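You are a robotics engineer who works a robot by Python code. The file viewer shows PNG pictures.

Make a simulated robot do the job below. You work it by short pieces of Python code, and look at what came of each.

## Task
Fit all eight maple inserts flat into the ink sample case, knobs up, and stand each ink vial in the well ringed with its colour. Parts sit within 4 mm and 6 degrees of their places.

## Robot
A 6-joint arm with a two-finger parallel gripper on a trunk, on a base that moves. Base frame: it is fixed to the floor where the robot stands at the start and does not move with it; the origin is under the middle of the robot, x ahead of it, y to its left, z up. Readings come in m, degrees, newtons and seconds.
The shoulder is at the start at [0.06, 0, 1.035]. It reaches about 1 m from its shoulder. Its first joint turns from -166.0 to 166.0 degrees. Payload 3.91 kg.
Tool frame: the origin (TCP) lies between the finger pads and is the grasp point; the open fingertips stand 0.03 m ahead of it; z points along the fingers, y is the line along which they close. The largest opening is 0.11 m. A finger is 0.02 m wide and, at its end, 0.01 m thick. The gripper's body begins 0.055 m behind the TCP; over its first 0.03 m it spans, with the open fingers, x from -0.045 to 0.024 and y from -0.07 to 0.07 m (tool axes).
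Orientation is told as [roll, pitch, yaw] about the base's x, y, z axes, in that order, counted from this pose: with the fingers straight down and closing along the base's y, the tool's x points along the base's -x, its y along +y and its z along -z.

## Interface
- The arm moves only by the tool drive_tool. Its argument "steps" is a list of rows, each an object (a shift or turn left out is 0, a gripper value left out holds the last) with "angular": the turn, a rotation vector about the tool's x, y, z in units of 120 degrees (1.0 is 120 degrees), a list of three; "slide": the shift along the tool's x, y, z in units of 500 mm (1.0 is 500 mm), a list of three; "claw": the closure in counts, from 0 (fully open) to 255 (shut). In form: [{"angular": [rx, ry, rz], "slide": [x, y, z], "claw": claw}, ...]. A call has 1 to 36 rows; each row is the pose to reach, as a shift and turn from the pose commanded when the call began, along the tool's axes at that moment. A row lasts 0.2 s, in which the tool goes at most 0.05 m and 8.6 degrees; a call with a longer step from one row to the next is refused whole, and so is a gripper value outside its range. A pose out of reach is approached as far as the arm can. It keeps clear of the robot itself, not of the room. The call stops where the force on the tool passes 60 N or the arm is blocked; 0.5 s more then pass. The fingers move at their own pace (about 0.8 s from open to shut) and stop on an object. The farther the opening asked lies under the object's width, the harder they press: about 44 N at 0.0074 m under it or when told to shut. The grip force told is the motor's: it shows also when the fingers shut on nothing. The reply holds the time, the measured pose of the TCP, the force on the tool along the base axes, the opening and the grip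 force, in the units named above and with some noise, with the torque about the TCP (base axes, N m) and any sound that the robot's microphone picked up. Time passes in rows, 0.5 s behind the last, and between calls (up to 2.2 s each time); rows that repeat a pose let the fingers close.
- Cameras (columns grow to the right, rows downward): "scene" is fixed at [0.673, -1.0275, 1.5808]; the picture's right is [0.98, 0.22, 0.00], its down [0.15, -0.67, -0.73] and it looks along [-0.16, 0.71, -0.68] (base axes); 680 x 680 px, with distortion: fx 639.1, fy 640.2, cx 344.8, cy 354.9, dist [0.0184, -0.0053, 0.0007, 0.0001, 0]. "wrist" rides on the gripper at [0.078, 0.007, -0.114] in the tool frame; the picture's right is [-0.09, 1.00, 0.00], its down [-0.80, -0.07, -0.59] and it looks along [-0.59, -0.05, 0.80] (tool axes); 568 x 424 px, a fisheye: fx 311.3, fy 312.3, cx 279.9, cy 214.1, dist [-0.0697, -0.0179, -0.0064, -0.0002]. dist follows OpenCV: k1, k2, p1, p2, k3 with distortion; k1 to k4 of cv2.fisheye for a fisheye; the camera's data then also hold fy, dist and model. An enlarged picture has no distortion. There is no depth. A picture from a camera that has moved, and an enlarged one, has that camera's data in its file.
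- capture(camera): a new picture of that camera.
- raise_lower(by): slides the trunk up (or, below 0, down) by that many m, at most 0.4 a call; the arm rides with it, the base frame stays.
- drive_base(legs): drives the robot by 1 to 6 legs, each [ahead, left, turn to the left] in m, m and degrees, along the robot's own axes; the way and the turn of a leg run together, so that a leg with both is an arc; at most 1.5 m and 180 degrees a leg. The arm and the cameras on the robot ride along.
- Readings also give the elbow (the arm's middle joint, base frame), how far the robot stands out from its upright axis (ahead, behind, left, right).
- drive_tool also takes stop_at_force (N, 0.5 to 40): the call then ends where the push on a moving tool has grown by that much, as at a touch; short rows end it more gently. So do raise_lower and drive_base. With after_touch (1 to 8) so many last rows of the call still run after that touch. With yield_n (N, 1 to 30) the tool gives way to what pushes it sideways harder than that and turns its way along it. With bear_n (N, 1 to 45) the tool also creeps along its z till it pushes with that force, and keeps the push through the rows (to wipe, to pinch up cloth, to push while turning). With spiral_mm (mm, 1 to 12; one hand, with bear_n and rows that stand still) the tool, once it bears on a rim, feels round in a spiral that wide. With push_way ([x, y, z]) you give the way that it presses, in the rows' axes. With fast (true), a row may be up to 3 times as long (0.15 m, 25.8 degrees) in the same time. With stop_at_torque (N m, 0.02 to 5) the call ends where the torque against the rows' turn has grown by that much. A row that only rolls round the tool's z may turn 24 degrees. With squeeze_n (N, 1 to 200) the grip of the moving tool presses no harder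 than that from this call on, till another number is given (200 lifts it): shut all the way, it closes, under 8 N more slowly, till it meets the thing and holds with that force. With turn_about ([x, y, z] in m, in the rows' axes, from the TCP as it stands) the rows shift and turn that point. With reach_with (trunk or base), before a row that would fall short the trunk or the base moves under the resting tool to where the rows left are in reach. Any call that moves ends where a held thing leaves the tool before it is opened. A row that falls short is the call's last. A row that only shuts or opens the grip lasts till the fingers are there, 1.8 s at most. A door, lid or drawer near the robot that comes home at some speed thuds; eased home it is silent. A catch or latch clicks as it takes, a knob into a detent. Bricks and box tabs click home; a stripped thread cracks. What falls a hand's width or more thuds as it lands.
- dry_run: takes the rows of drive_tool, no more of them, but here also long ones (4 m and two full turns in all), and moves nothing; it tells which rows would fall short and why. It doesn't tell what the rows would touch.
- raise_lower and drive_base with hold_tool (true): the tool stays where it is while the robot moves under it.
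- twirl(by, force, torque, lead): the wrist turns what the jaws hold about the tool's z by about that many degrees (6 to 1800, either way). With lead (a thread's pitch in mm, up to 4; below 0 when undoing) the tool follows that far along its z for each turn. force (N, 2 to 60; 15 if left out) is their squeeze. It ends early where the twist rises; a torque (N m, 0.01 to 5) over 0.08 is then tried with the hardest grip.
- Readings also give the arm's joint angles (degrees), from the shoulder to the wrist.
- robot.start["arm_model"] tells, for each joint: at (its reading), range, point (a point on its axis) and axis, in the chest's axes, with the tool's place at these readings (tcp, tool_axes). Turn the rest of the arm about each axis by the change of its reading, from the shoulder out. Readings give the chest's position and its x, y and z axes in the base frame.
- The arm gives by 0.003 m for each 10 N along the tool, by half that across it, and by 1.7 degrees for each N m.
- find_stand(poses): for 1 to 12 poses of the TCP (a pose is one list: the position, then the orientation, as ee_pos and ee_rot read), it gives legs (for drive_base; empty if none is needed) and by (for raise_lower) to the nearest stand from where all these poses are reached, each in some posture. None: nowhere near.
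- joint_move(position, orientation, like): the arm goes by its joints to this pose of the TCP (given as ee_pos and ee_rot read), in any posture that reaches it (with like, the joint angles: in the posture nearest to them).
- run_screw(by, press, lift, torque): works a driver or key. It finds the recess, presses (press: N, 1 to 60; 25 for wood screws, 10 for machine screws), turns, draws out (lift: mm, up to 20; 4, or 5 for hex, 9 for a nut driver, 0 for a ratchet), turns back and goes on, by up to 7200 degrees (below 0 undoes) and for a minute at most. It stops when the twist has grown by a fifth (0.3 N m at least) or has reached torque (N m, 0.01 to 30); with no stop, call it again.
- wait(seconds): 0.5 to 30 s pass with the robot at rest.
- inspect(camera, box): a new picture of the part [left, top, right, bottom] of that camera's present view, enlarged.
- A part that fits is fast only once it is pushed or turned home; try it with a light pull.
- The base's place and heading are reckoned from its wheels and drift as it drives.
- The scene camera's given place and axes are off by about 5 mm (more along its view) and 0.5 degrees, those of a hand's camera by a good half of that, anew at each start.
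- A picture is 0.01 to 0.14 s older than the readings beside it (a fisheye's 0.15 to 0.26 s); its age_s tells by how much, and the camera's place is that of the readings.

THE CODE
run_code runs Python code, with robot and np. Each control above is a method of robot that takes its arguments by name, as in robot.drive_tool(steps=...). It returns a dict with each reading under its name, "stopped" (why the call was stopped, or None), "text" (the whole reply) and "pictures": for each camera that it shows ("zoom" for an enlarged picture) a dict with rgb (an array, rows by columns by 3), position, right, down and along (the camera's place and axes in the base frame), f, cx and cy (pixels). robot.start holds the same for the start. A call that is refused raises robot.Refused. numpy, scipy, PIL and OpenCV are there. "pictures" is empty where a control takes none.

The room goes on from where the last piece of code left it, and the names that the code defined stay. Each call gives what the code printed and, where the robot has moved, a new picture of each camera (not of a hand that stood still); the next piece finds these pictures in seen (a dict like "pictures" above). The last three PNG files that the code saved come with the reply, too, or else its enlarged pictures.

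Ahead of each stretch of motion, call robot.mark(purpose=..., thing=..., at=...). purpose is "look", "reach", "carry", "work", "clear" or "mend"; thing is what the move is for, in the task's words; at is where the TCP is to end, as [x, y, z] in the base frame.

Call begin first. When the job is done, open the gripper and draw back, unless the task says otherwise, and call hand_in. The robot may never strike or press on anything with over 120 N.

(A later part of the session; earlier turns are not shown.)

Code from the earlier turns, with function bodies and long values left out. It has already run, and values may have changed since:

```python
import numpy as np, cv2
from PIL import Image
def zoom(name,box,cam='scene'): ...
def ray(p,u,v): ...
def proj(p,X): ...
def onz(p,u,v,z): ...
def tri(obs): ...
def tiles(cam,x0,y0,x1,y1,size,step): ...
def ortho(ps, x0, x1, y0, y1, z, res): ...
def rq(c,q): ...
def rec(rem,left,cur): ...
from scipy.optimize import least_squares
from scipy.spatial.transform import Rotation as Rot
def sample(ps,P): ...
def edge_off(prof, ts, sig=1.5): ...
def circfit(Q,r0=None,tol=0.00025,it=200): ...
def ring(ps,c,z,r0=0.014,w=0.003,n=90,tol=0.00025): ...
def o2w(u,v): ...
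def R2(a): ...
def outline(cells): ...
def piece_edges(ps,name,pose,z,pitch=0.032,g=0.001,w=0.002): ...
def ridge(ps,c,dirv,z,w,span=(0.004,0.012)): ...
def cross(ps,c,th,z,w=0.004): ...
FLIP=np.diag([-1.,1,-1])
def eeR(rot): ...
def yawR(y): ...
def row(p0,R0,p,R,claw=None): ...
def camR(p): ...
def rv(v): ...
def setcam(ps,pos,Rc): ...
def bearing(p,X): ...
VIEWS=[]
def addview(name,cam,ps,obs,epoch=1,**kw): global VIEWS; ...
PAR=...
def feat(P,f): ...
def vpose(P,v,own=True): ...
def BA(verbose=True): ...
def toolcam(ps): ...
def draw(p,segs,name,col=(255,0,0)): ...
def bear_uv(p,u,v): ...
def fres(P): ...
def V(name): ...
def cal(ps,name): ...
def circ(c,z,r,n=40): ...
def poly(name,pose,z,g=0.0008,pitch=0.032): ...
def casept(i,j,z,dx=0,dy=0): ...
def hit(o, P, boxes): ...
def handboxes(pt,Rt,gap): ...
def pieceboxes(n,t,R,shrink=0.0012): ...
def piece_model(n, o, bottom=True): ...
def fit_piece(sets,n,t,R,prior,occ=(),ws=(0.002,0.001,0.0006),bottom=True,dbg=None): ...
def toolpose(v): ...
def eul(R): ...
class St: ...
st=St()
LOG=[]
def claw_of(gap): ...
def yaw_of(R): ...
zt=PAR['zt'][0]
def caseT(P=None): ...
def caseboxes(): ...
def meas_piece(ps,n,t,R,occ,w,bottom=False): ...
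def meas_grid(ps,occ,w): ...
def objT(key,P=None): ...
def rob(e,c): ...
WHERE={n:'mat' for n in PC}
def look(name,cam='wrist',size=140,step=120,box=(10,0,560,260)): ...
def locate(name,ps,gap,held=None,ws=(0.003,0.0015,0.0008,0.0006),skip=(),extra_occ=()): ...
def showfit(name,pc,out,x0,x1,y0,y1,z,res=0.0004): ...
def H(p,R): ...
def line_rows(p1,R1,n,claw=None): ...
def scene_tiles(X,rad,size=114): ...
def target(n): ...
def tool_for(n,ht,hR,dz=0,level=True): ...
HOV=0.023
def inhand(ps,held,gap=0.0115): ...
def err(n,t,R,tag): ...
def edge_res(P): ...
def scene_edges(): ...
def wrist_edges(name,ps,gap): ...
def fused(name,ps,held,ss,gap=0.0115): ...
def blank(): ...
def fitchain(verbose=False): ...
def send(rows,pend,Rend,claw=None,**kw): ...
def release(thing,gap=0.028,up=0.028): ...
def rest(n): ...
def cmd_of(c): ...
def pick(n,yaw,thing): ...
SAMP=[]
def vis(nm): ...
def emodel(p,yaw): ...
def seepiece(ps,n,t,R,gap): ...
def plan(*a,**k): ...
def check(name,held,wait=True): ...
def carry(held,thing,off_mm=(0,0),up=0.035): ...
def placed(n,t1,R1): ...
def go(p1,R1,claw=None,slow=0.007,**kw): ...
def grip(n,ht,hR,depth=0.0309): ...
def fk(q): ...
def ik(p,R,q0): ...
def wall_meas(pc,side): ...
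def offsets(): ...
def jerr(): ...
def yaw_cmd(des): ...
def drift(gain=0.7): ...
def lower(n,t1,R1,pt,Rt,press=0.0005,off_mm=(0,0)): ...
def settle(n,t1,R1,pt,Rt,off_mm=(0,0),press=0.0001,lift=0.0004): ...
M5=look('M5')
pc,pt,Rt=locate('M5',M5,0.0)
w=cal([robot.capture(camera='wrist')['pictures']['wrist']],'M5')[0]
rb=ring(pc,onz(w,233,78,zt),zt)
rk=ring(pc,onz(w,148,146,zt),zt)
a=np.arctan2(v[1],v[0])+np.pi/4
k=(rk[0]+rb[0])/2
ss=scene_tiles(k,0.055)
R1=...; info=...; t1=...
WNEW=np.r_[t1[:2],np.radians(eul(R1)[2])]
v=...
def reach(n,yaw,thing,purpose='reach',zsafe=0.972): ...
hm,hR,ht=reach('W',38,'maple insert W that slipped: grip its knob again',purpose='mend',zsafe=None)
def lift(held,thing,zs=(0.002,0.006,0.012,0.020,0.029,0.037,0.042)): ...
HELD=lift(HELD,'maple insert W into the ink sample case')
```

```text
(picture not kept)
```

```python
def carry(held,thing,off_mm=(0,0),zsafe=0.964,vmax=0.03,wmax=7.5,acc=0.007):
    n=held[0]; pa,R1=tool_for(n,held[1],held[2],HOV); pa=pa+caseT()[1]@np.r_[off_mm,0]*1e-3; p1=pa-emodel(pa,yaw_of(R1))
    robot.mark(purpose='carry',thing=thing,at=list(map(float,pa-[0,0,HOV])))
    r=go(p1,R1,zsafe=zsafe,up=0.001,down=0.016,vmax=vmax,wmax=wmax,acc=acc)
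    assert not r['stopped']
    return r
r=carry(HELD,'maple insert W into the ink sample case',off_mm=(-0.1,0.5),wmax=6)
t1,R1,pt,Rt=check('HW',HELD); print(jerr().round(2)); Image.fromarray(st.ss[0]['rgb']).save('a.png')
```

```text
t 101.7 pos [0.5943, -0.0174, 0.9382] aim [ 0.5951 -0.0162  0.9379] rot [-0.2, 0.0, -41.9] F [0.9, -0.1, -0.5] T [0.01, 0.02, -0.01] gap 0.0112 grip 43.8 ["joints allow a turn about the tool's z of: [90.0, -250.0]"]
inhand [-0.83 -0.11 32.02] [-0.06  0.03 -0.03] [0.06 0.06 0.1  2.93 4.2  1.75] v0/R n80 med0.00 mad0.03; v0/T n32 med-0.10 mad0.11; v0/B n54 med-0.23 mad0.23;
HW tool [594.97 -19.41 938.96] [ -0.    -0.28 -42.07] dev [ 0.85 -1.49  0.43  0.38 -3.11 -1.04] sd [0.19 0.13 0.14 1.89 2.32 0.71]  N n6 mad0.11; F n40 mad0.12; L n40 mad0.03; T n40 mad0.07; case n25 mad0.06;
   tool - cmd mm [-0.09 -3.16  1.05] [-0.19 -0.2   0.31]
wrist error in case axes mm [-2.32 -1.88 24.18] rot [0.11 0.19 0.28]
fused error in case axes mm [-2.38 -1.69 24.47] rot [-0.14  0.2   0.22]
    [0.03 0.03 0.03 1.61 1.72 0.65] v0/R n80 med0.04 mad0.07; v0/T n32 med-0.05 mad0.10; v0/B n54 med-0.15 mad0.15; v1/R n74 med0.04 mad0.08; v1/T n42 med-0.07 mad0.08; v1/B n45 med-0.33 mad0.33;
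[ 0.32 -0.16  0.1   0.01  0.11 -0.6 ]
at 102 s; pictures: scene, wrist, a.png
```

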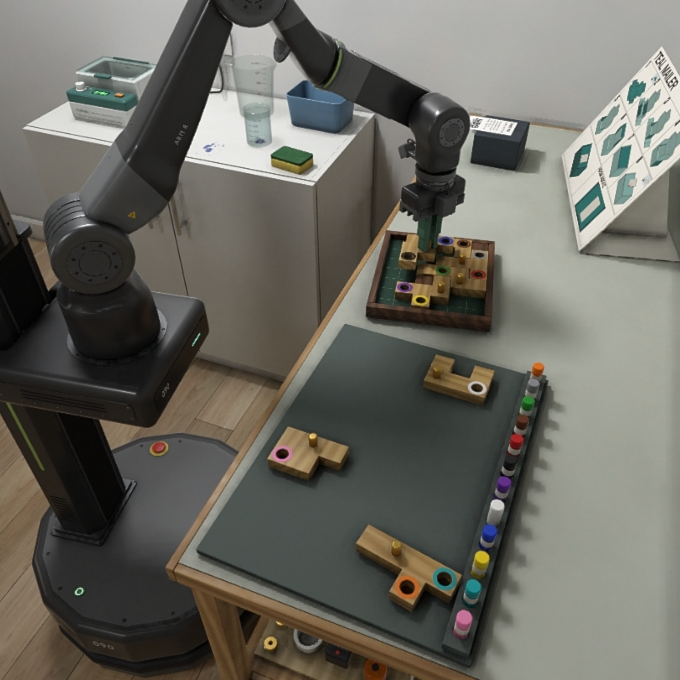

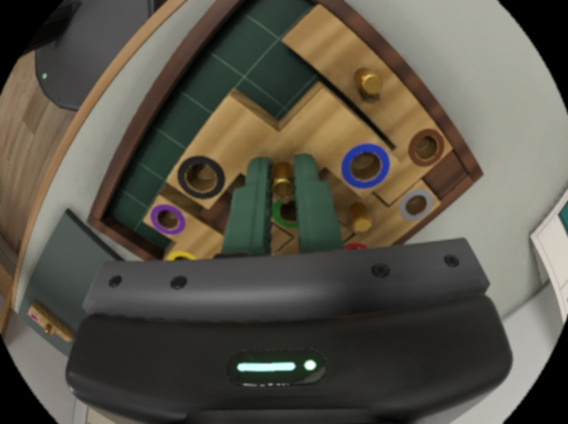

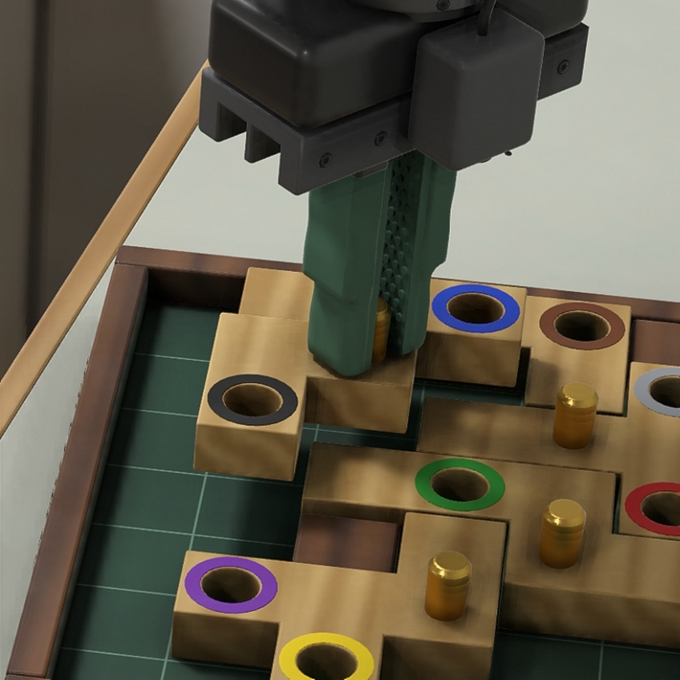

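```python
def align(n,t1,R1,off_mm=(0,0),h=0.0203):
    tt,RR=target(n); tt=tt+caseT()[1]@np.r_[off_mm,0]*1e-3
    des=np.degrees(Rot.from_matrix(RR@R1.T).as_rotvec()[2]); dy=0 if abs(des)<0.15 else 0.6*des
    dp=tt+[0,0,h]-t1; assert np.linalg.norm(dp)<0.008 and abs(dy)<2,(dp,dy)
    print('align',(dp*1e3).round(2),round(des,2))
    rows=[row(st.p,st.R,st.p+dp*[f,f,g],rv([0,0,np.radians(dy*f)])@st.R) for f,g in ((0.6,0.3),(1,0.7),(1,1))]
    r=send(rows,st.p+dp,rv([0,0,np.radians(dy)])@st.R); print('joint err',jerr().round(2)); return r
r=align('W',t1,R1,(-0.1,0.5))
t1,R1,pt,Rt=check('AW',HELD); blank()
```

```text
align [ 2.19  2.28 -4.17] -0.22
t 103.0 pos [0.5977, -0.0159, 0.9349] aim [ 0.5973 -0.014   0.9337] rot [0.0, -0.1, -42.2] F [0.3, 0.2, -0.2] T [0.02, -0.02, 0.01] gap 0.0112 grip 43.7 ["joints allow a turn about the tool's z of: [90.0, -250.0]"]
joint err [ 0.27 -0.12 -0.02 -0.09  0.29 -0.18]
inhand [-0.82 -0.11 32.  ] [-0.06  0.03 -0.03] [0.06 0.06 0.1  2.93 4.2  1.76] v0/R n80 med0.00 mad0.03; v0/T n32 med-0.11 mad0.11; v0/B n54 med-0.23 mad0.23;
AW tool [597.35 -16.41 935.35] [ -0.09  -0.31 -42.56] dev [-0.11 -2.55  0.55  1.22 -2.1  -0.74] sd [0.16 0.11 0.13 1.79 2.25 0.68]  N n6 mad0.10; F n40 mad0.13; L n40 mad0.04; T n40 mad0.07; case n28 mad0.04;
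   tool - cmd mm [ 0.09 -2.44  1.61] [-0.27 -0.17 -0.05]
wrist error in case axes mm [ 0.14  0.98 20.58] rot [ 0.03  0.22 -0.21]
fused error in case axes mm [ 0.07  1.16 20.86] rot [-0.26  0.19 -0.27]
    [0.03 0.03 0.03 1.6  1.74 0.65] v0/R n80 med0.04 mad0.07; v0/T n32 med-0.01 mad0.08; v0/B n54 med-0.17 mad0.17; v1/R n75 med0.01 mad0.08; v1/T n42 med-0.07 mad0.09; v1/B n45 med-0.14 mad0.17;
at 104 s; pictures: scene, wrist, none.png
```

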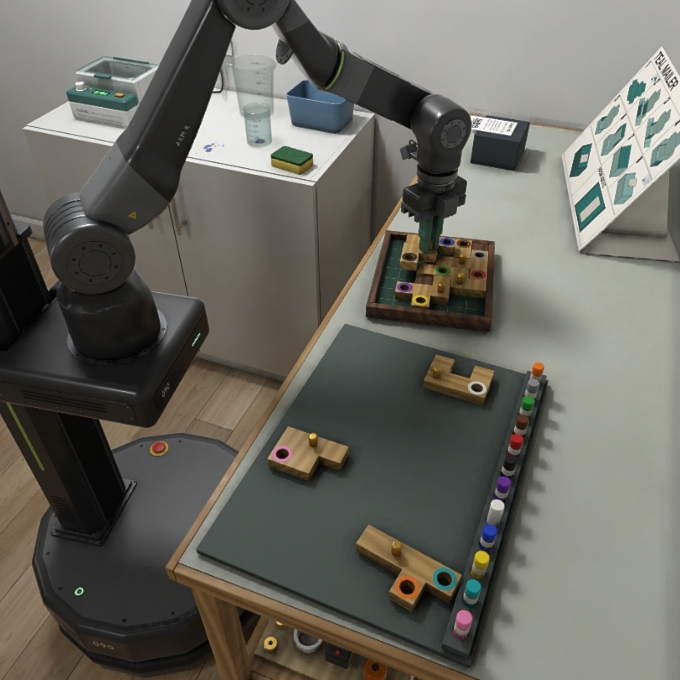

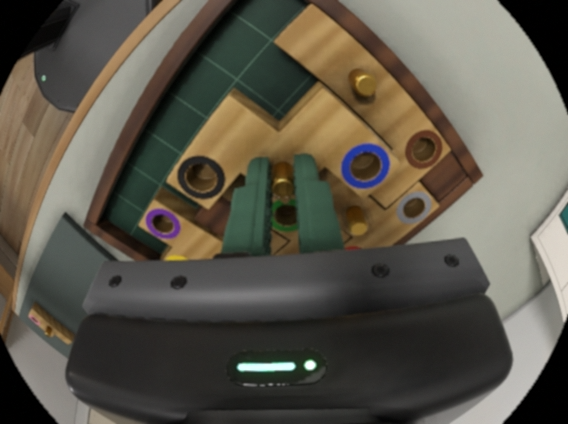

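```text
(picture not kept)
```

```python
def down(dz,dxy=(0,0),force=7,first=(0.002,0.005)):
    assert 0<dz<0.03 and np.linalg.norm(dxy)<0.003
    zs=list(first[:-1])+list(np.linspace(first[-1],dz,int(np.ceil((dz-first[-1])/0.0048))+1))
    rows=[row(st.p,st.R,st.p+np.r_[dxy,-z],st.R) for z in zs]
    r=send(rows,st.p+np.r_[dxy,-dz],st.R.copy(),stop_at_force=force); print('joint err',jerr().round(2)); return r
r=down(t1[2]-target('W')[0][2]+0.0003)
t1,R1,pt,Rt=check('DW',HELD); Image.fromarray(st.ss[0]['rgb']).save('a.png')
```

```text
t 105.0 pos [0.5972, -0.0155, 0.9139] aim [ 0.5973 -0.014   0.9126] rot [-0.1, -0.1, -42.3] F [-1.1, -0.2, 0.8] T [0.0, -0.03, -0.02] gap 0.0112 grip 43.9 ["joints allow a turn about the tool's z of: [90.0, -250.0]"]
joint err [ 0.27 -0.09 -0.13 -0.09  0.27 -0.18]
inhand [-0.88 -0.06 32.1 ] [ 0.2  -0.07 -0.12] [0.06 0.06 0.1  2.92 4.22 1.74] v0/R n80 med0.01 mad0.03; v0/T n32 med-0.07 mad0.07; v0/B n54 med-0.19 mad0.27;
DW tool [597.79 -15.84 914.32] [ -0.02  -0.39 -42.57] dev [ 0.57 -1.2   0.65 -1.33 -3.72 -1.48] sd [0.15 0.09 0.11 1.81 2.62 0.72]  N n5 mad0.05; F n25 mad0.14; L n40 mad0.05; T n23 mad0.12; case n24 mad0.04;
   tool - cmd mm [ 0.53 -1.88  1.74] [-0.28 -0.28 -0.06]
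wrist error in case axes mm [ 0.73  1.52 -0.55] rot [-0.08 -0.14 -0.31]
fused error in case axes mm [0.51 1.76 0.  ] rot [-0.06  0.05 -0.31]
    [0.03 0.04 0.03 1.62 1.72 0.66] v0/R n80 med0.02 mad0.09; v0/T n32 med-0.01 mad0.11; v0/B n53 med-0.00 mad0.13; v1/R n74 med0.01 mad0.08; v1/T n42 med-0.03 mad0.06; v1/B n23 med0.10 mad0.16;
at 106 s; pictures: scene, wrist, a.png
```

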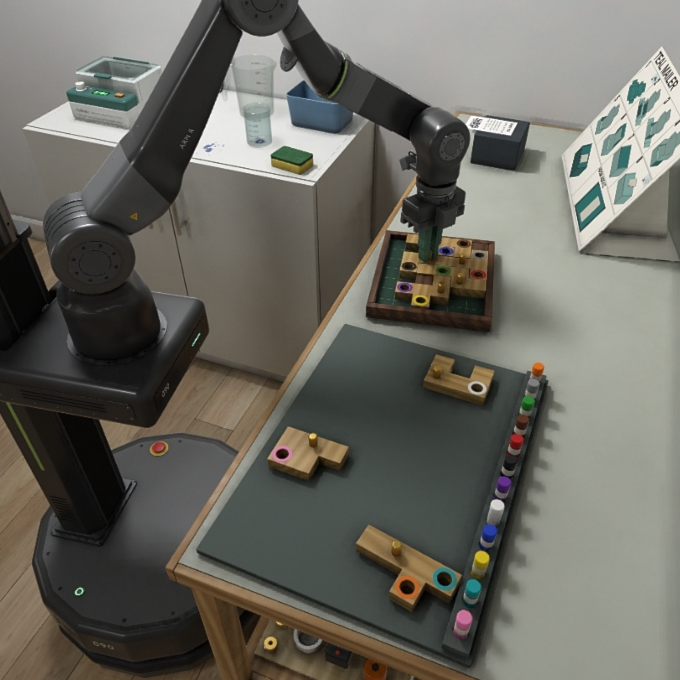

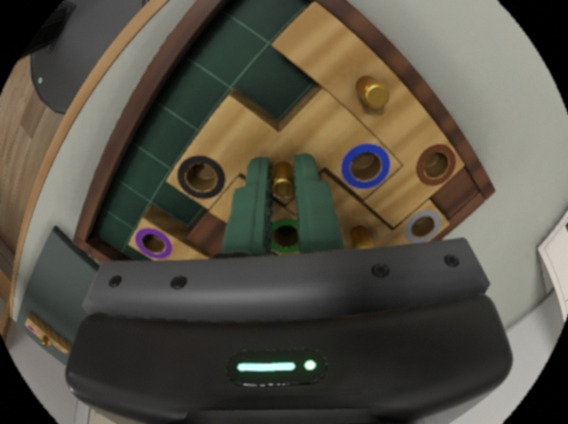

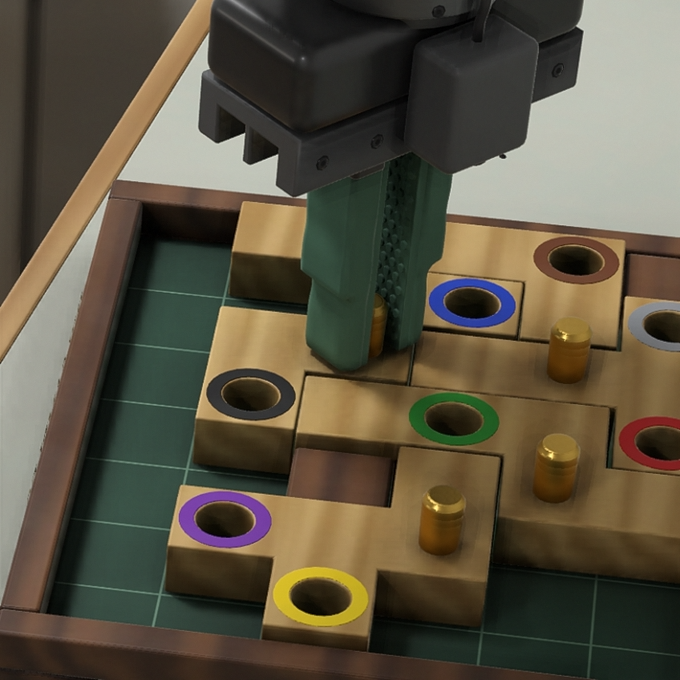

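```python
def nudge(dx,dy,dz=0.2,dyaw=0):
    dp=caseT()[1]@np.array([dx,dy,dz])*1e-3; assert np.linalg.norm(dp)<0.004
    rows=[row(st.p,st.R,st.p+dp*[f,f,1],rv([0,0,np.radians(dyaw*f)])@st.R) for f in (0.5,1)]
    r=send(rows,st.p+dp,rv([0,0,np.radians(dyaw)])@st.R); print(jerr().round(2)); return r
r=nudge(-0.3,-1.2,0.1,0.12)
t1,R1,pt,Rt=check('EW',HELD); blank()
```

```text
t 106.0 pos [0.5972, -0.0155, 0.9139] aim [ 0.597  -0.0152  0.9127] rot [0.0, 0.0, -42.4] F [-1.1, 0.3, 2.5] T [0.0, 0.03, -0.01] gap 0.0112 grip 44.5 ["joints allow a turn about the tool's z of: [90.0, -250.0]"]
[ 0.29  0.01 -0.41  0.01  0.45 -0.08]
inhand [-0.89 -0.06 32.12] [ 0.24 -0.1  -0.11] [0.06 0.06 0.1  2.92 4.22 1.74] v0/R n80 med0.02 mad0.03; v0/T n32 med-0.06 mad0.06; v0/B n54 med-0.16 mad0.28;
EW tool [597.81 -15.85 914.3 ] [ -0.01  -0.38 -42.56] dev [ 0.59 -1.15  0.66 -1.4  -3.79 -1.49] sd [0.15 0.09 0.11 1.81 2.61 0.71]  N n5 mad0.05; F n25 mad0.14; L n40 mad0.05; T n23 mad0.13; case n24 mad0.04;
   tool - cmd mm [ 0.81 -0.67  1.63] [-0.27 -0.27 -0.16]
wrist error in case axes mm [ 0.76  1.51 -0.58] rot [-0.1  -0.18 -0.29]
fused error in case axes mm [ 0.54  1.76 -0.01] rot [-0.04  0.06 -0.3 ]
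    [0.03 0.04 0.03 1.62 1.72 0.66] v0/R n80 med0.02 mad0.09; v0/T n32 med-0.00 mad0.11; v0/B n54 med0.01 mad0.12; v1/R n74 med0.01 mad0.09; v1/T n42 med-0.03 mad0.05; v1/B n20 med0.10 mad0.18;
at 107 s; pictures: scene, wrist, none.png
```

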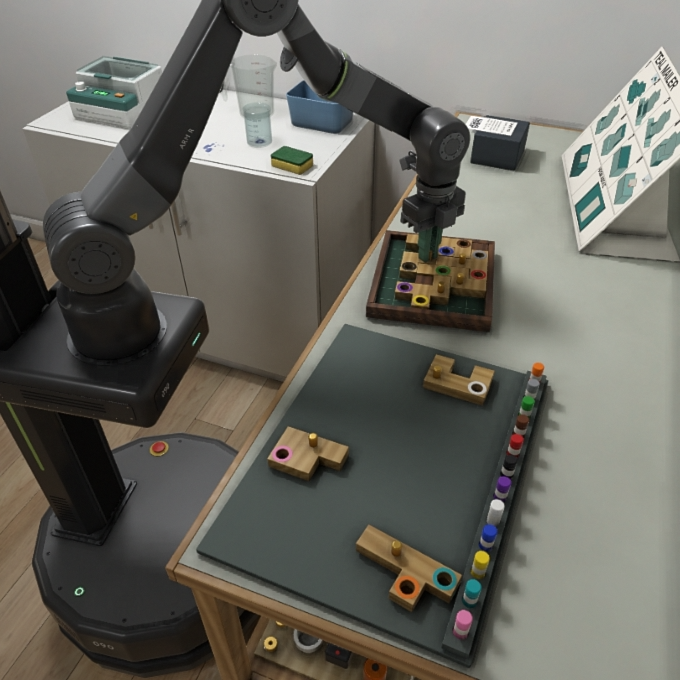

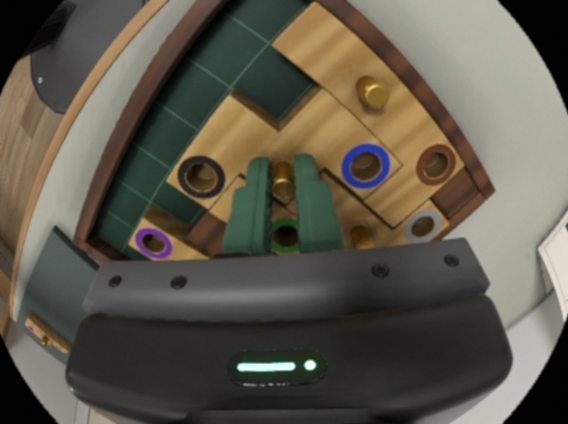

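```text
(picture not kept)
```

```python
rows=[row(st.p,st.R,st.p+[0,0.0002,z],st.R) for z in (0.002,0.0002)]
r=send(rows,st.p+[0,0.0002,0.0002],st.R.copy()); print(jerr().round(2))
t1,R1,pt,Rt=check('FW',HELD); blank()
```

```text
t 107.4 pos [0.5967, -0.0152, 0.9133] aim [ 0.597  -0.015   0.9129] rot [-0.1, -0.1, -42.4] F [-0.3, -0.4, 0.1] T [-0.04, -0.04, 0.0] gap 0.0112 grip 43.8 ["joints allow a turn about the tool's z of: [90.0, -250.0]"]
[ 0.11 -0.08 -0.18 -0.09  0.42  0.1 ]
inhand [-0.93 -0.06 32.19] [ 0.44 -0.2  -0.07] [0.06 0.06 0.1  2.9  4.18 1.71] v0/R n80 med0.03 mad0.03; v0/T n32 med-0.06 mad0.06; v0/B n54 med0.19 mad0.22;
FW tool [597.17 -16.1  914.42] [ -0.09  -0.42 -42.58] dev [-0.03 -1.7   1.28 -0.15 -4.43 -1.81] sd [0.15 0.09 0.11 1.81 2.61 0.7 ]  N n4 mad0.05; F n25 mad0.14; L n40 mad0.04; T n23 mad0.13; case n24 mad0.05;
   tool - cmd mm [ 0.17 -1.12  1.54] [-0.35 -0.25 -0.18]
wrist error in case axes mm [ 0.12  1.2  -0.53] rot [-0.27 -0.35 -0.26]
fused error in case axes mm [-0.12  1.5   0.11] rot [-0.14  0.04 -0.31]
    [0.03 0.04 0.03 1.65 1.72 0.67] v0/R n80 med0.04 mad0.08; v0/T n32 med0.01 mad0.11; v0/B n54 med0.28 mad0.32; v1/R n74 med-0.00 mad0.09; v1/T n42 med-0.05 mad0.05; v1/B n22 med0.03 mad0.26;
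at 108 s; pictures: scene, wrist, none.png
```

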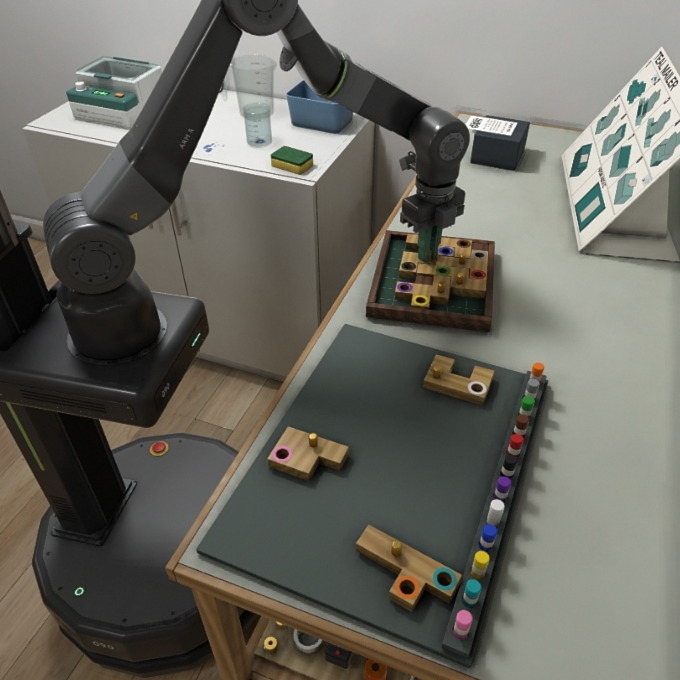

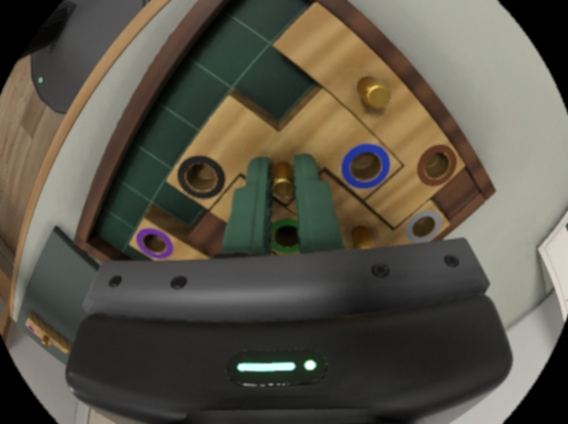

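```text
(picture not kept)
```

```python
r=nudge(0.1,-1.0,0.0,0.1)
t1,R1,pt,Rt=check('GW',HELD); blank()
```

```text
t 108.6 pos [0.597, -0.0166, 0.9128] aim [ 0.5971 -0.016   0.9129] rot [0.0, -0.1, -41.8] F [-0.7, 0.2, 3.1] T [0.05, -0.08, -0.05] gap 0.0112 grip 44.4 ["joints allow a turn about the tool's z of: [90.0, -250.0]"]
[ 0.22  0.06 -0.26  0.01  0.36 -0.31]
inhand [-0.87 -0.05 32.11] [ 0.21 -0.06 -0.12] [0.06 0.06 0.1  2.89 4.16 1.72] v0/R n80 med0.02 mad0.03; v0/T n32 med-0.06 mad0.06; v0/B n54 med-0.19 mad0.22;
GW tool [597.51 -16.43 914.29] [ -0.03  -0.41 -42.12] dev [-0.67 -2.52  0.19 -0.84 -3.87 -1.74] sd [0.15 0.09 0.11 1.82 2.61 0.72]  N n5 mad0.05; F n25 mad0.14; L n40 mad0.04; T n23 mad0.11; case n24 mad0.04;
   tool - cmd mm [ 0.37 -0.45  1.42] [-0.3  -0.28  0.18]
wrist error in case axes mm [ 0.44  0.96 -0.58] rot [-0.08 -0.15  0.14]
fused error in case axes mm [ 0.22  1.2  -0.01] rot [-0.    0.08  0.14]
    [0.03 0.04 0.03 1.62 1.73 0.66] v0/R n80 med0.02 mad0.09; v0/T n32 med-0.00 mad0.10; v0/B n54 med0.02 mad0.10; v1/R n74 med-0.00 mad0.08; v1/T n42 med-0.03 mad0.05; v1/B n21 med0.10 mad0.22;
at 109 s; pictures: scene, wrist, none.png
```

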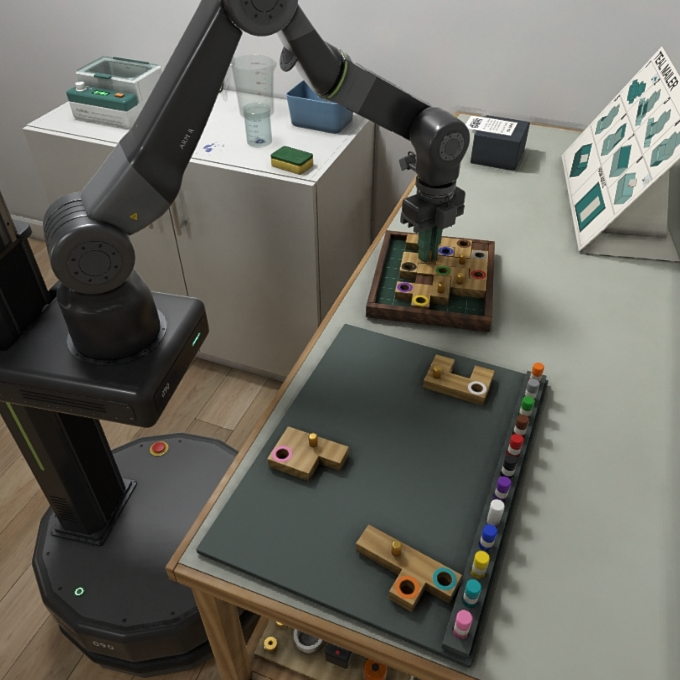

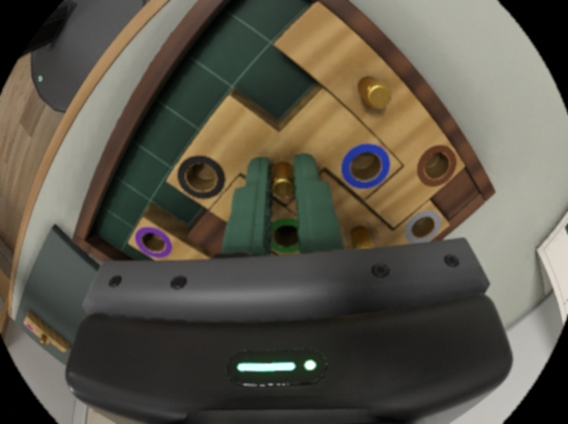

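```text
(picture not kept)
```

```python
placed('W',t1,R1); r=release('maple insert W')
hm,hR,ht=reach('Y',-37,'maple insert Y (teal and orange wells), by its knob')
for n in 'WL': ss=rest(n)
OFF=offsets(); blank()
```

```text
t 110.7 pos [0.5986, -0.016, 0.9404] aim [ 0.5971 -0.016   0.9409] rot [-0.1, -0.1, -41.8] F [-0.4, -0.4, -0.8] T [-0.01, 0.0, 0.03] gap 0.0284 grip 0.1 ["joints allow a turn about the tool's z of: [90.0, -250.0]"]
t 115.9 pos [0.6459, -0.6289, 0.9151] aim [ 0.6418 -0.6284  0.9165] rot [0.0, 0.2, -36.7] F [0.8, 0.2, -0.6] T [0.0, 0.02, 0.0] gap 0.03 grip 0.0 ["joints allow a turn about the tool's z of: [160.0, -180.0]"]
RY42 tool [ 645.58 -626.8   915.09] [ -0.02  -0.05 -37.05] dev [-0.16  1.46 -0.15  0.4  -0.94 -2.84] sd [0.92 0.83 1.46 4.85 5.   2.97]  Y n41 mad0.05;
   tool - cmd mm [ 3.79  1.59 -1.44] [-0.05 -0.03 -0.05]
from map [ 2.26 -3.49 36.45]
in tool frame [ 1.95 -3.46 36.65] [ 0.03  0.2  -0.03] [0.24 0.12 0.41 6.35 6.63 2.53] v0/R n25 med-0.02 mad0.03; v0/T n17 med-0.06 mad0.06; v0/B n26 med-0.08 mad0.09;
rest error in case axes mm [ 0.17  1.25 -0.01] rot [-0.03  0.02  0.24]
    [0.04 0.09 0.05 0.47 0.48 1.  ] v0/R n80 med0.01 mad0.08; v0/T n63 med-0.04 mad0.07;
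rest error in case axes mm [ 0.08  0.64 -0.  ] rot [ 0.   -0.   -0.05]
    [0.04 0.13 0.05 0.5  0.49 1.76] v0/R n40 med0.00 mad0.03; v0/T n58 med0.00 mad0.04;
{'U': array([0.03, 0.68]), 'P': array([0.05, 0.5 ]), 'Y': array([0.07, 0.6 ])} min gap 0.9
at 116 s; pictures: scene, wrist, none.png
```

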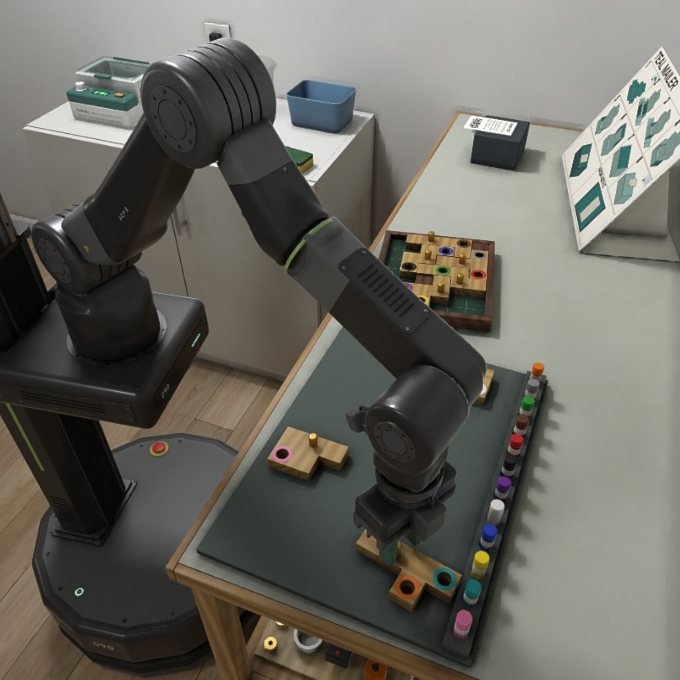

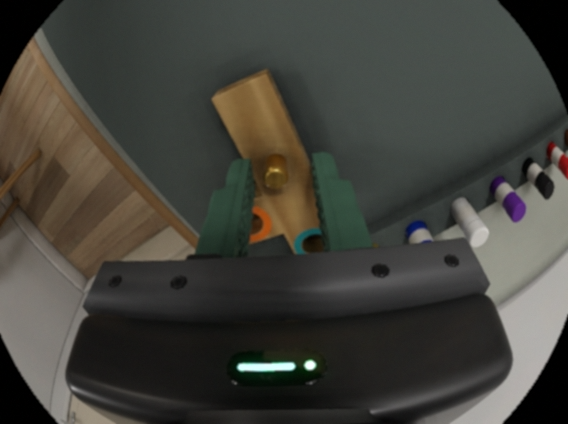

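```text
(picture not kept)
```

```python
def refit():
    cids=sorted({c for c,_,_ in SAMP}); c0=np.array([0.6,-0.3,0.92])
    def T(x): R=rv(x[3:]); return H(c0+x[:3]-R@c0,R)
    def res(x):
        o=[]
        for c,C,nm in SAMP:
            i=cids.index(c); M=T(x[6*i:6*i+6])@C; p,R=vis(nm)
            o.append(np.r_[p-M[:3,3]-x[-1]*(M[:3,3]-c0)*[1,1,0]-M[:3,:3]@np.r_[x[-3:-1],0],Rot.from_matrix(R@M[:3,:3].T).as_rotvec()])
        return np.array(o)
    s=least_squares(lambda x:np.r_[(res(x)/np.r_[[0.0007]*3,[0.004]*3]).ravel(),x[:-3]/0.01,x[-3:-1]/0.001,x[-1]/0.01],np.zeros(6*len(cids)+3),x_scale=0.001)
    print('scale',s.x[-1].round(4),'mount',(s.x[-3:-1]*1e3).round(2),'chain',(s.x[6*cids.index(st.cid):][:6]*1e3).round(2),'rms',(res(s.x).std(0)*1e3).round(2))
    for k,(c,C,nm) in enumerate(SAMP): SAMP[k]=(c,T(s.x[6*cids.index(c):][:6])@C,nm)
    M=T(s.x[6*cids.index(st.cid):][:6])@H(st.p,st.R); st.p,st.R=M[:3,3].copy(),M[:3,:3].copy()
refit()
def grip(n,ht,hR,depth=0.0309):
    d=ht-[0,-0.0001,depth]; assert np.linalg.norm(d[:2])<0.006 and 0.003<d[2]<0.012,d
    p1=st.p+st.R@d; rows=[row(st.p,st.R,st.p+st.R@(d*[g,g,f]),st.R) for g,f in ((0.8,0.4),(1,1),(1,1))]; rows.append(dict(rows[-1],claw=255))
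    r=send(rows,p1,st.R.copy(),255); WHERE[n]='hand'
    held=inhand(look('G'+n),(n,np.array([0,0,depth]),hR)); print(eul(FLIP@held[2]).round(2)); return held
HELD=grip('Y',(hm+ht)/2,hR,0.0310)
assert HELD[1][2]<0.033
HELD=lift(HELD,'maple insert Y into the ink sample case',zs=(0.002,0.006,0.012,0.020,0.029,0.037,0.044,0.048)); blank()
```

```text
scale -0.0045 mount [-0.01  0.18] chain [ 1.59 -0.53  0.16  2.49 -1.28  4.49] rms [0.5  0.57 0.49 3.57 2.87 2.19]
t 117.8 pos [0.6398, -0.6306, 0.9098] aim [ 0.6412 -0.6302  0.9104] rot [0.1, 0.3, -36.6] F [-0.3, 0.2, 0.2] T [0.0, -0.02, -0.02] gap 0.0116 grip 44.2 ['mean force: [-0.02, 0.07, 0.24]', "joints allow a turn about the tool's z of: [160.0, -180.0]"]
inhand [-0.14 -0.03 31.57] [0.16 0.17 0.66] [0.27 0.13 0.55 9.28 7.87 3.15] v0/R n6 med0.00 mad0.02; v0/T n9 med-0.02 mad0.04; v0/B n23 med-0.02 mad0.03;
[ 0.23  0.42 18.68]
t 119.9 pos [0.6402, -0.6314, 0.9591] aim [ 0.6412 -0.6302  0.9584] rot [0.1, 0.2, -36.6] F [0.1, -0.4, -0.7] T [-0.01, -0.01, -0.02] gap 0.0116 grip 44.2 ["joints allow a turn about the tool's z of: [160.0, -180.0]"]
inhand [-0.09 -0.01 31.44] [ 0.13  0.1  -0.03] [0.27 0.13 0.54 9.3  7.83 3.12] v0/R n6 med0.00 mad0.02; v0/T n9 med-0.02 mad0.03; v0/B n23 med-0.03 mad0.03;
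at 120 s; pictures: scene, wrist, none.png
```

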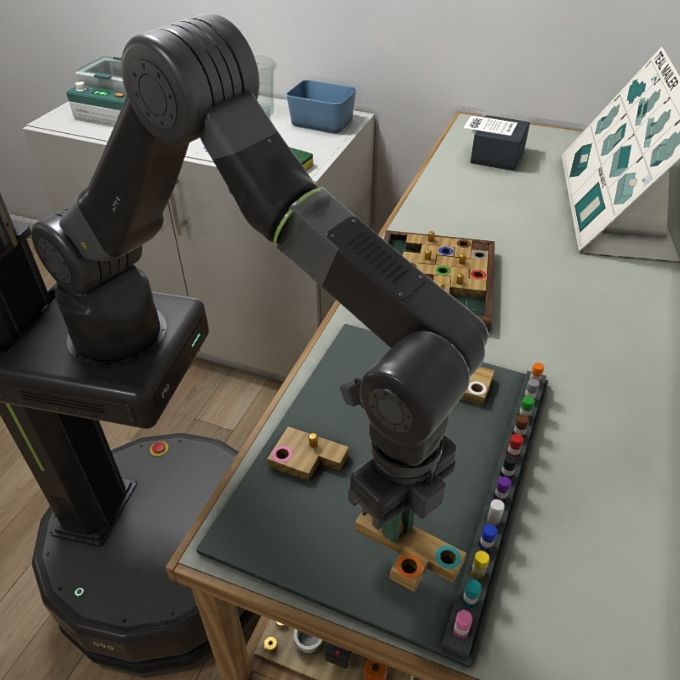

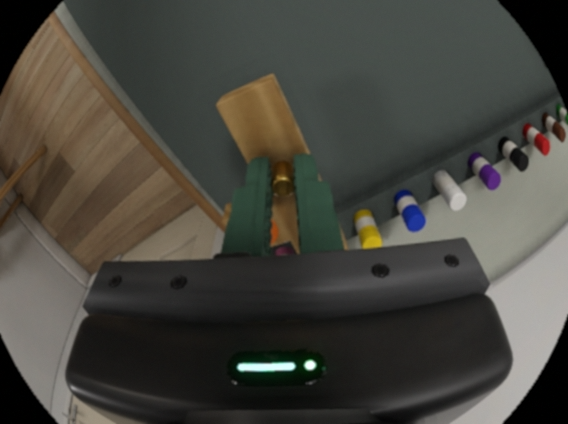

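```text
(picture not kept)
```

```python
r=carry(HELD,'maple insert Y into the ink sample case',off_mm=OFF['Y'],zsafe=0.968)
t1,R1,pt,Rt=check('HY',HELD); print(jerr().round(2)); Image.fromarray(st.ss[0]['rgb']).save('a.png')
```

```text
t 126.2 pos [0.5333, -0.0193, 0.9361] aim [ 0.5339 -0.019   0.937 ] rot [0.0, 0.0, 73.3] F [0.2, -0.3, -1.2] T [0.01, 0.03, -0.01] gap 0.0116 grip 44.2 ["joints allow a turn about the tool's z of: [200.0, -140.0]"]
inhand [ 0.04  0.04 31.04] [0.17 0.14 0.05] [0.26 0.13 0.54 9.32 7.81 3.12] v0/R n6 med0.00 mad0.01; v0/T n9 med-0.03 mad0.03; v0/B n23 med-0.03 mad0.04;
HY tool [533.51 -21.39 936.68] [-0.12 -0.36 73.12] dev [-0.65 -2.52  0.69  3.64 -1.64 -0.59] sd [0.1  0.13 0.22 1.29 1.32 0.62]  W n54 mad0.07; N n40 mad0.09; F n80 mad0.10; T n47 mad0.08; case n27 mad0.09;
   tool - cmd mm [-0.38 -2.38 -0.29] [ 0.31 -0.22 -0.41]
wrist error in case axes mm [-0.36 -0.61 22.87] rot [-0.36  0.29 -0.36]
fused error in case axes mm [-0.2  -0.5  22.35] rot [ 0.07 -0.11 -0.33]
    [0.05 0.16 0.16 2.88 4.57 1.44] v0/R n6 med-0.06 mad0.06; v0/T n9 med-0.07 mad0.07; v0/B n23 med-0.24 mad0.24; v1/R n33 med-0.04 mad0.08; v1/T n19 med-0.07 mad0.07; v1/B n45 med-0.21 mad0.21;
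[ 0.23 -0.05  0.11  0.02 -0.11  0.19]
at 127 s; pictures: scene, wrist, a.png
```

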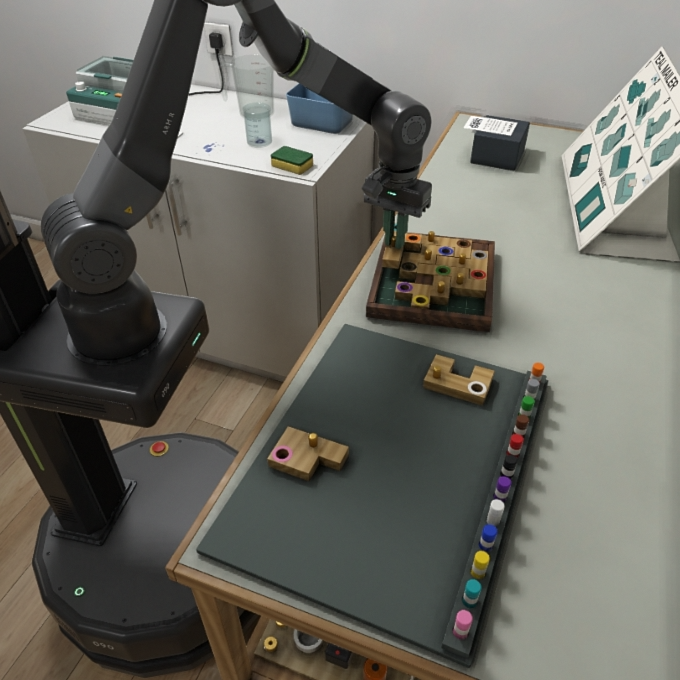

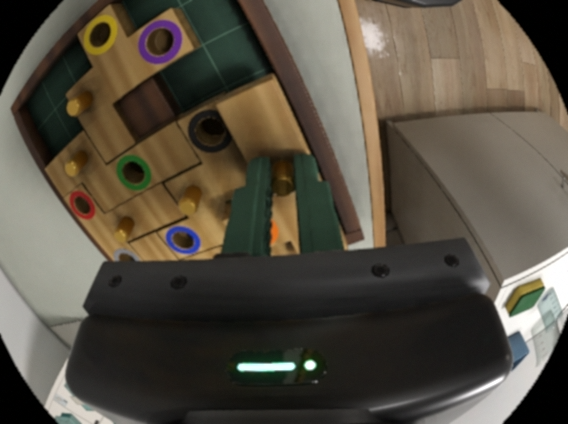

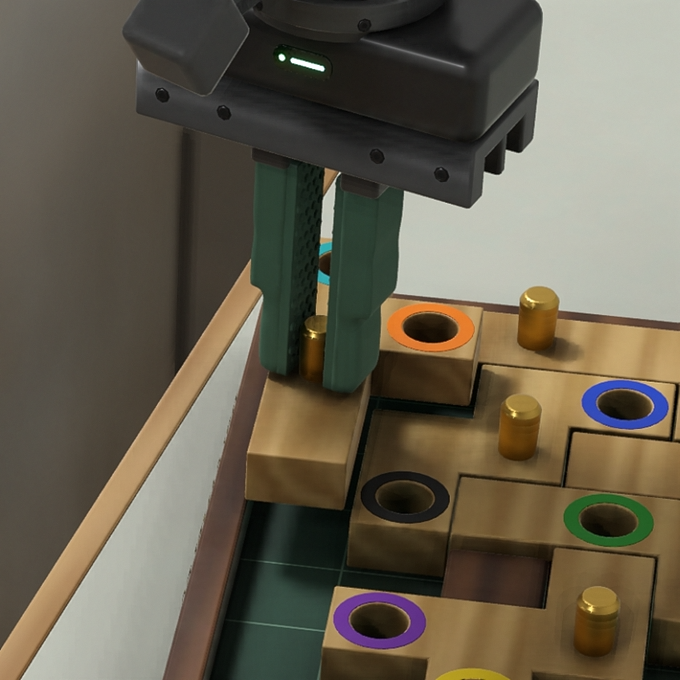

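```python
r=align('Y',t1,R1,(0.25,0.5),h=0.0200)
t1,R1,pt,Rt=check('AY',HELD); blank()
```

```text
align [ 0.42  1.02 -2.35] 0.33
t 127.6 pos [0.5345, -0.0193, 0.9345] aim [ 0.5343 -0.018   0.9346] rot [-0.1, 0.2, 73.8] F [0.1, 0.2, -0.7] T [-0.03, -0.04, -0.01] gap 0.0116 grip 44.0 ["joints allow a turn about the tool's z of: [200.0, -140.0]"]
joint err [ 0.28  0.05 -0.1   0.02  0.11 -0.16]
inhand [ 0.03  0.03 31.05] [0.17 0.14 0.06] [0.26 0.13 0.55 9.32 7.81 3.12] v0/R n6 med-0.00 mad0.01; v0/T n9 med-0.04 mad0.04; v0/B n23 med-0.04 mad0.04;
AY tool [534.64 -20.17 934.46] [-0.09 -0.26 73.6 ] dev [-1.96 -2.52  0.45  3.96 -1.84 -0.47] sd [0.1  0.12 0.21 1.27 1.3  0.6 ]  W n54 mad0.08; N n40 mad0.09; F n80 mad0.09; T n47 mad0.09; case n30 mad0.08;
   tool - cmd mm [ 0.32 -2.18 -0.16] [ 0.22 -0.16 -0.12]
wrist error in case axes mm [ 0.78  0.52 20.65] rot [-0.45  0.37  0.13]
fused error in case axes mm [ 0.9   0.58 20.12] rot [-0.04 -0.1   0.19]
    [0.05 0.16 0.16 2.94 4.7  1.43] v0/R n6 med-0.04 mad0.04; v0/T n9 med-0.08 mad0.08; v0/B n23 med-0.24 mad0.24; v1/R n32 med0.00 mad0.09; v1/T n19 med-0.08 mad0.08; v1/B n45 med-0.21 mad0.21;
at 128 s; pictures: scene, wrist, none.png
```

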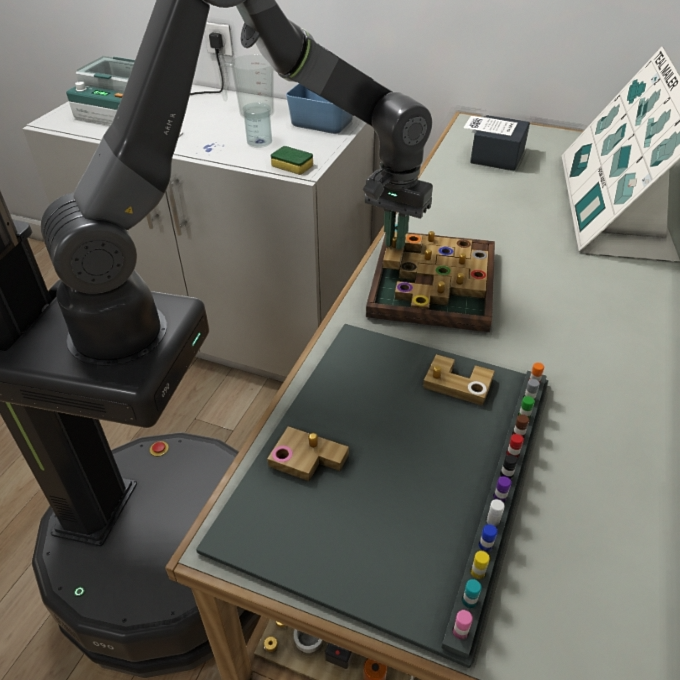

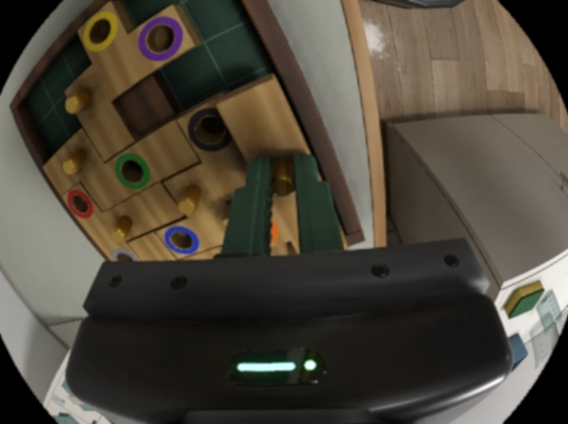

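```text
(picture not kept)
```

```python
def radial(): v=st.p[:2]-np.array([0.1057,-0.3138]); return v/np.linalg.norm(v)
r=down(t1[2]-target('Y')[0][2]+0.0003,dxy=-0.0005*radial())
t1,R1,pt,Rt=check('DY',HELD); Image.fromarray(st.ss[0]['rgb']).save('a.png')
```

```text
t 129.7 pos [0.5349, -0.0187, 0.9149] aim [ 0.5339 -0.0183  0.9142] rot [-0.1, 0.2, 73.8] F [-0.3, -1.0, 3.2] T [0.04, -0.01, 0.01] gap 0.0116 grip 43.8 ["joints allow a turn about the tool's z of: [200.0, -140.0]"]
joint err [ 0.29 -0.02 -0.    0.02  0.07 -0.07]
inhand [-0.46 -0.35 33.14] [-0.75 -0.55  0.5 ] [0.29 0.15 0.64 9.49 8.42 3.37] v0/R n6 med-0.02 mad0.06; v0/T n9 med0.12 mad0.12; v0/B n23 med0.27 mad0.27;
DY tool [533.62 -20.48 914.68] [-0.1  -0.18 73.57] dev [ 0.09 -1.5   1.27  3.85 -2.46 -0.7 ] sd [0.1  0.11 0.21 1.37 1.24 0.71]  W n49 mad0.12; N n40 mad0.15; F n80 mad0.08; T n40 mad0.07; case n26 mad0.10;
   tool - cmd mm [-0.28 -2.21  0.48] [ 0.15 -0.15 -0.15]
wrist error in case axes mm [ 0.27  0.56 -1.22] rot [ 0.18 -0.54  0.55]
fused error in case axes mm [-0.06  0.28 -0.4 ] rot [ 0.11 -0.4   0.31]
    [0.06 0.17 0.17 3.31 5.1  1.73] v0/R n6 med-0.03 mad0.04; v0/T n9 med-0.06 mad0.06; v0/B n18 med0.10 mad0.13; v1/R n32 med-0.01 mad0.14; v1/T n20 med-0.28 mad0.28; v1/B n27 med-0.13 mad0.13;
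at 130 s; pictures: scene, wrist, a.png
```

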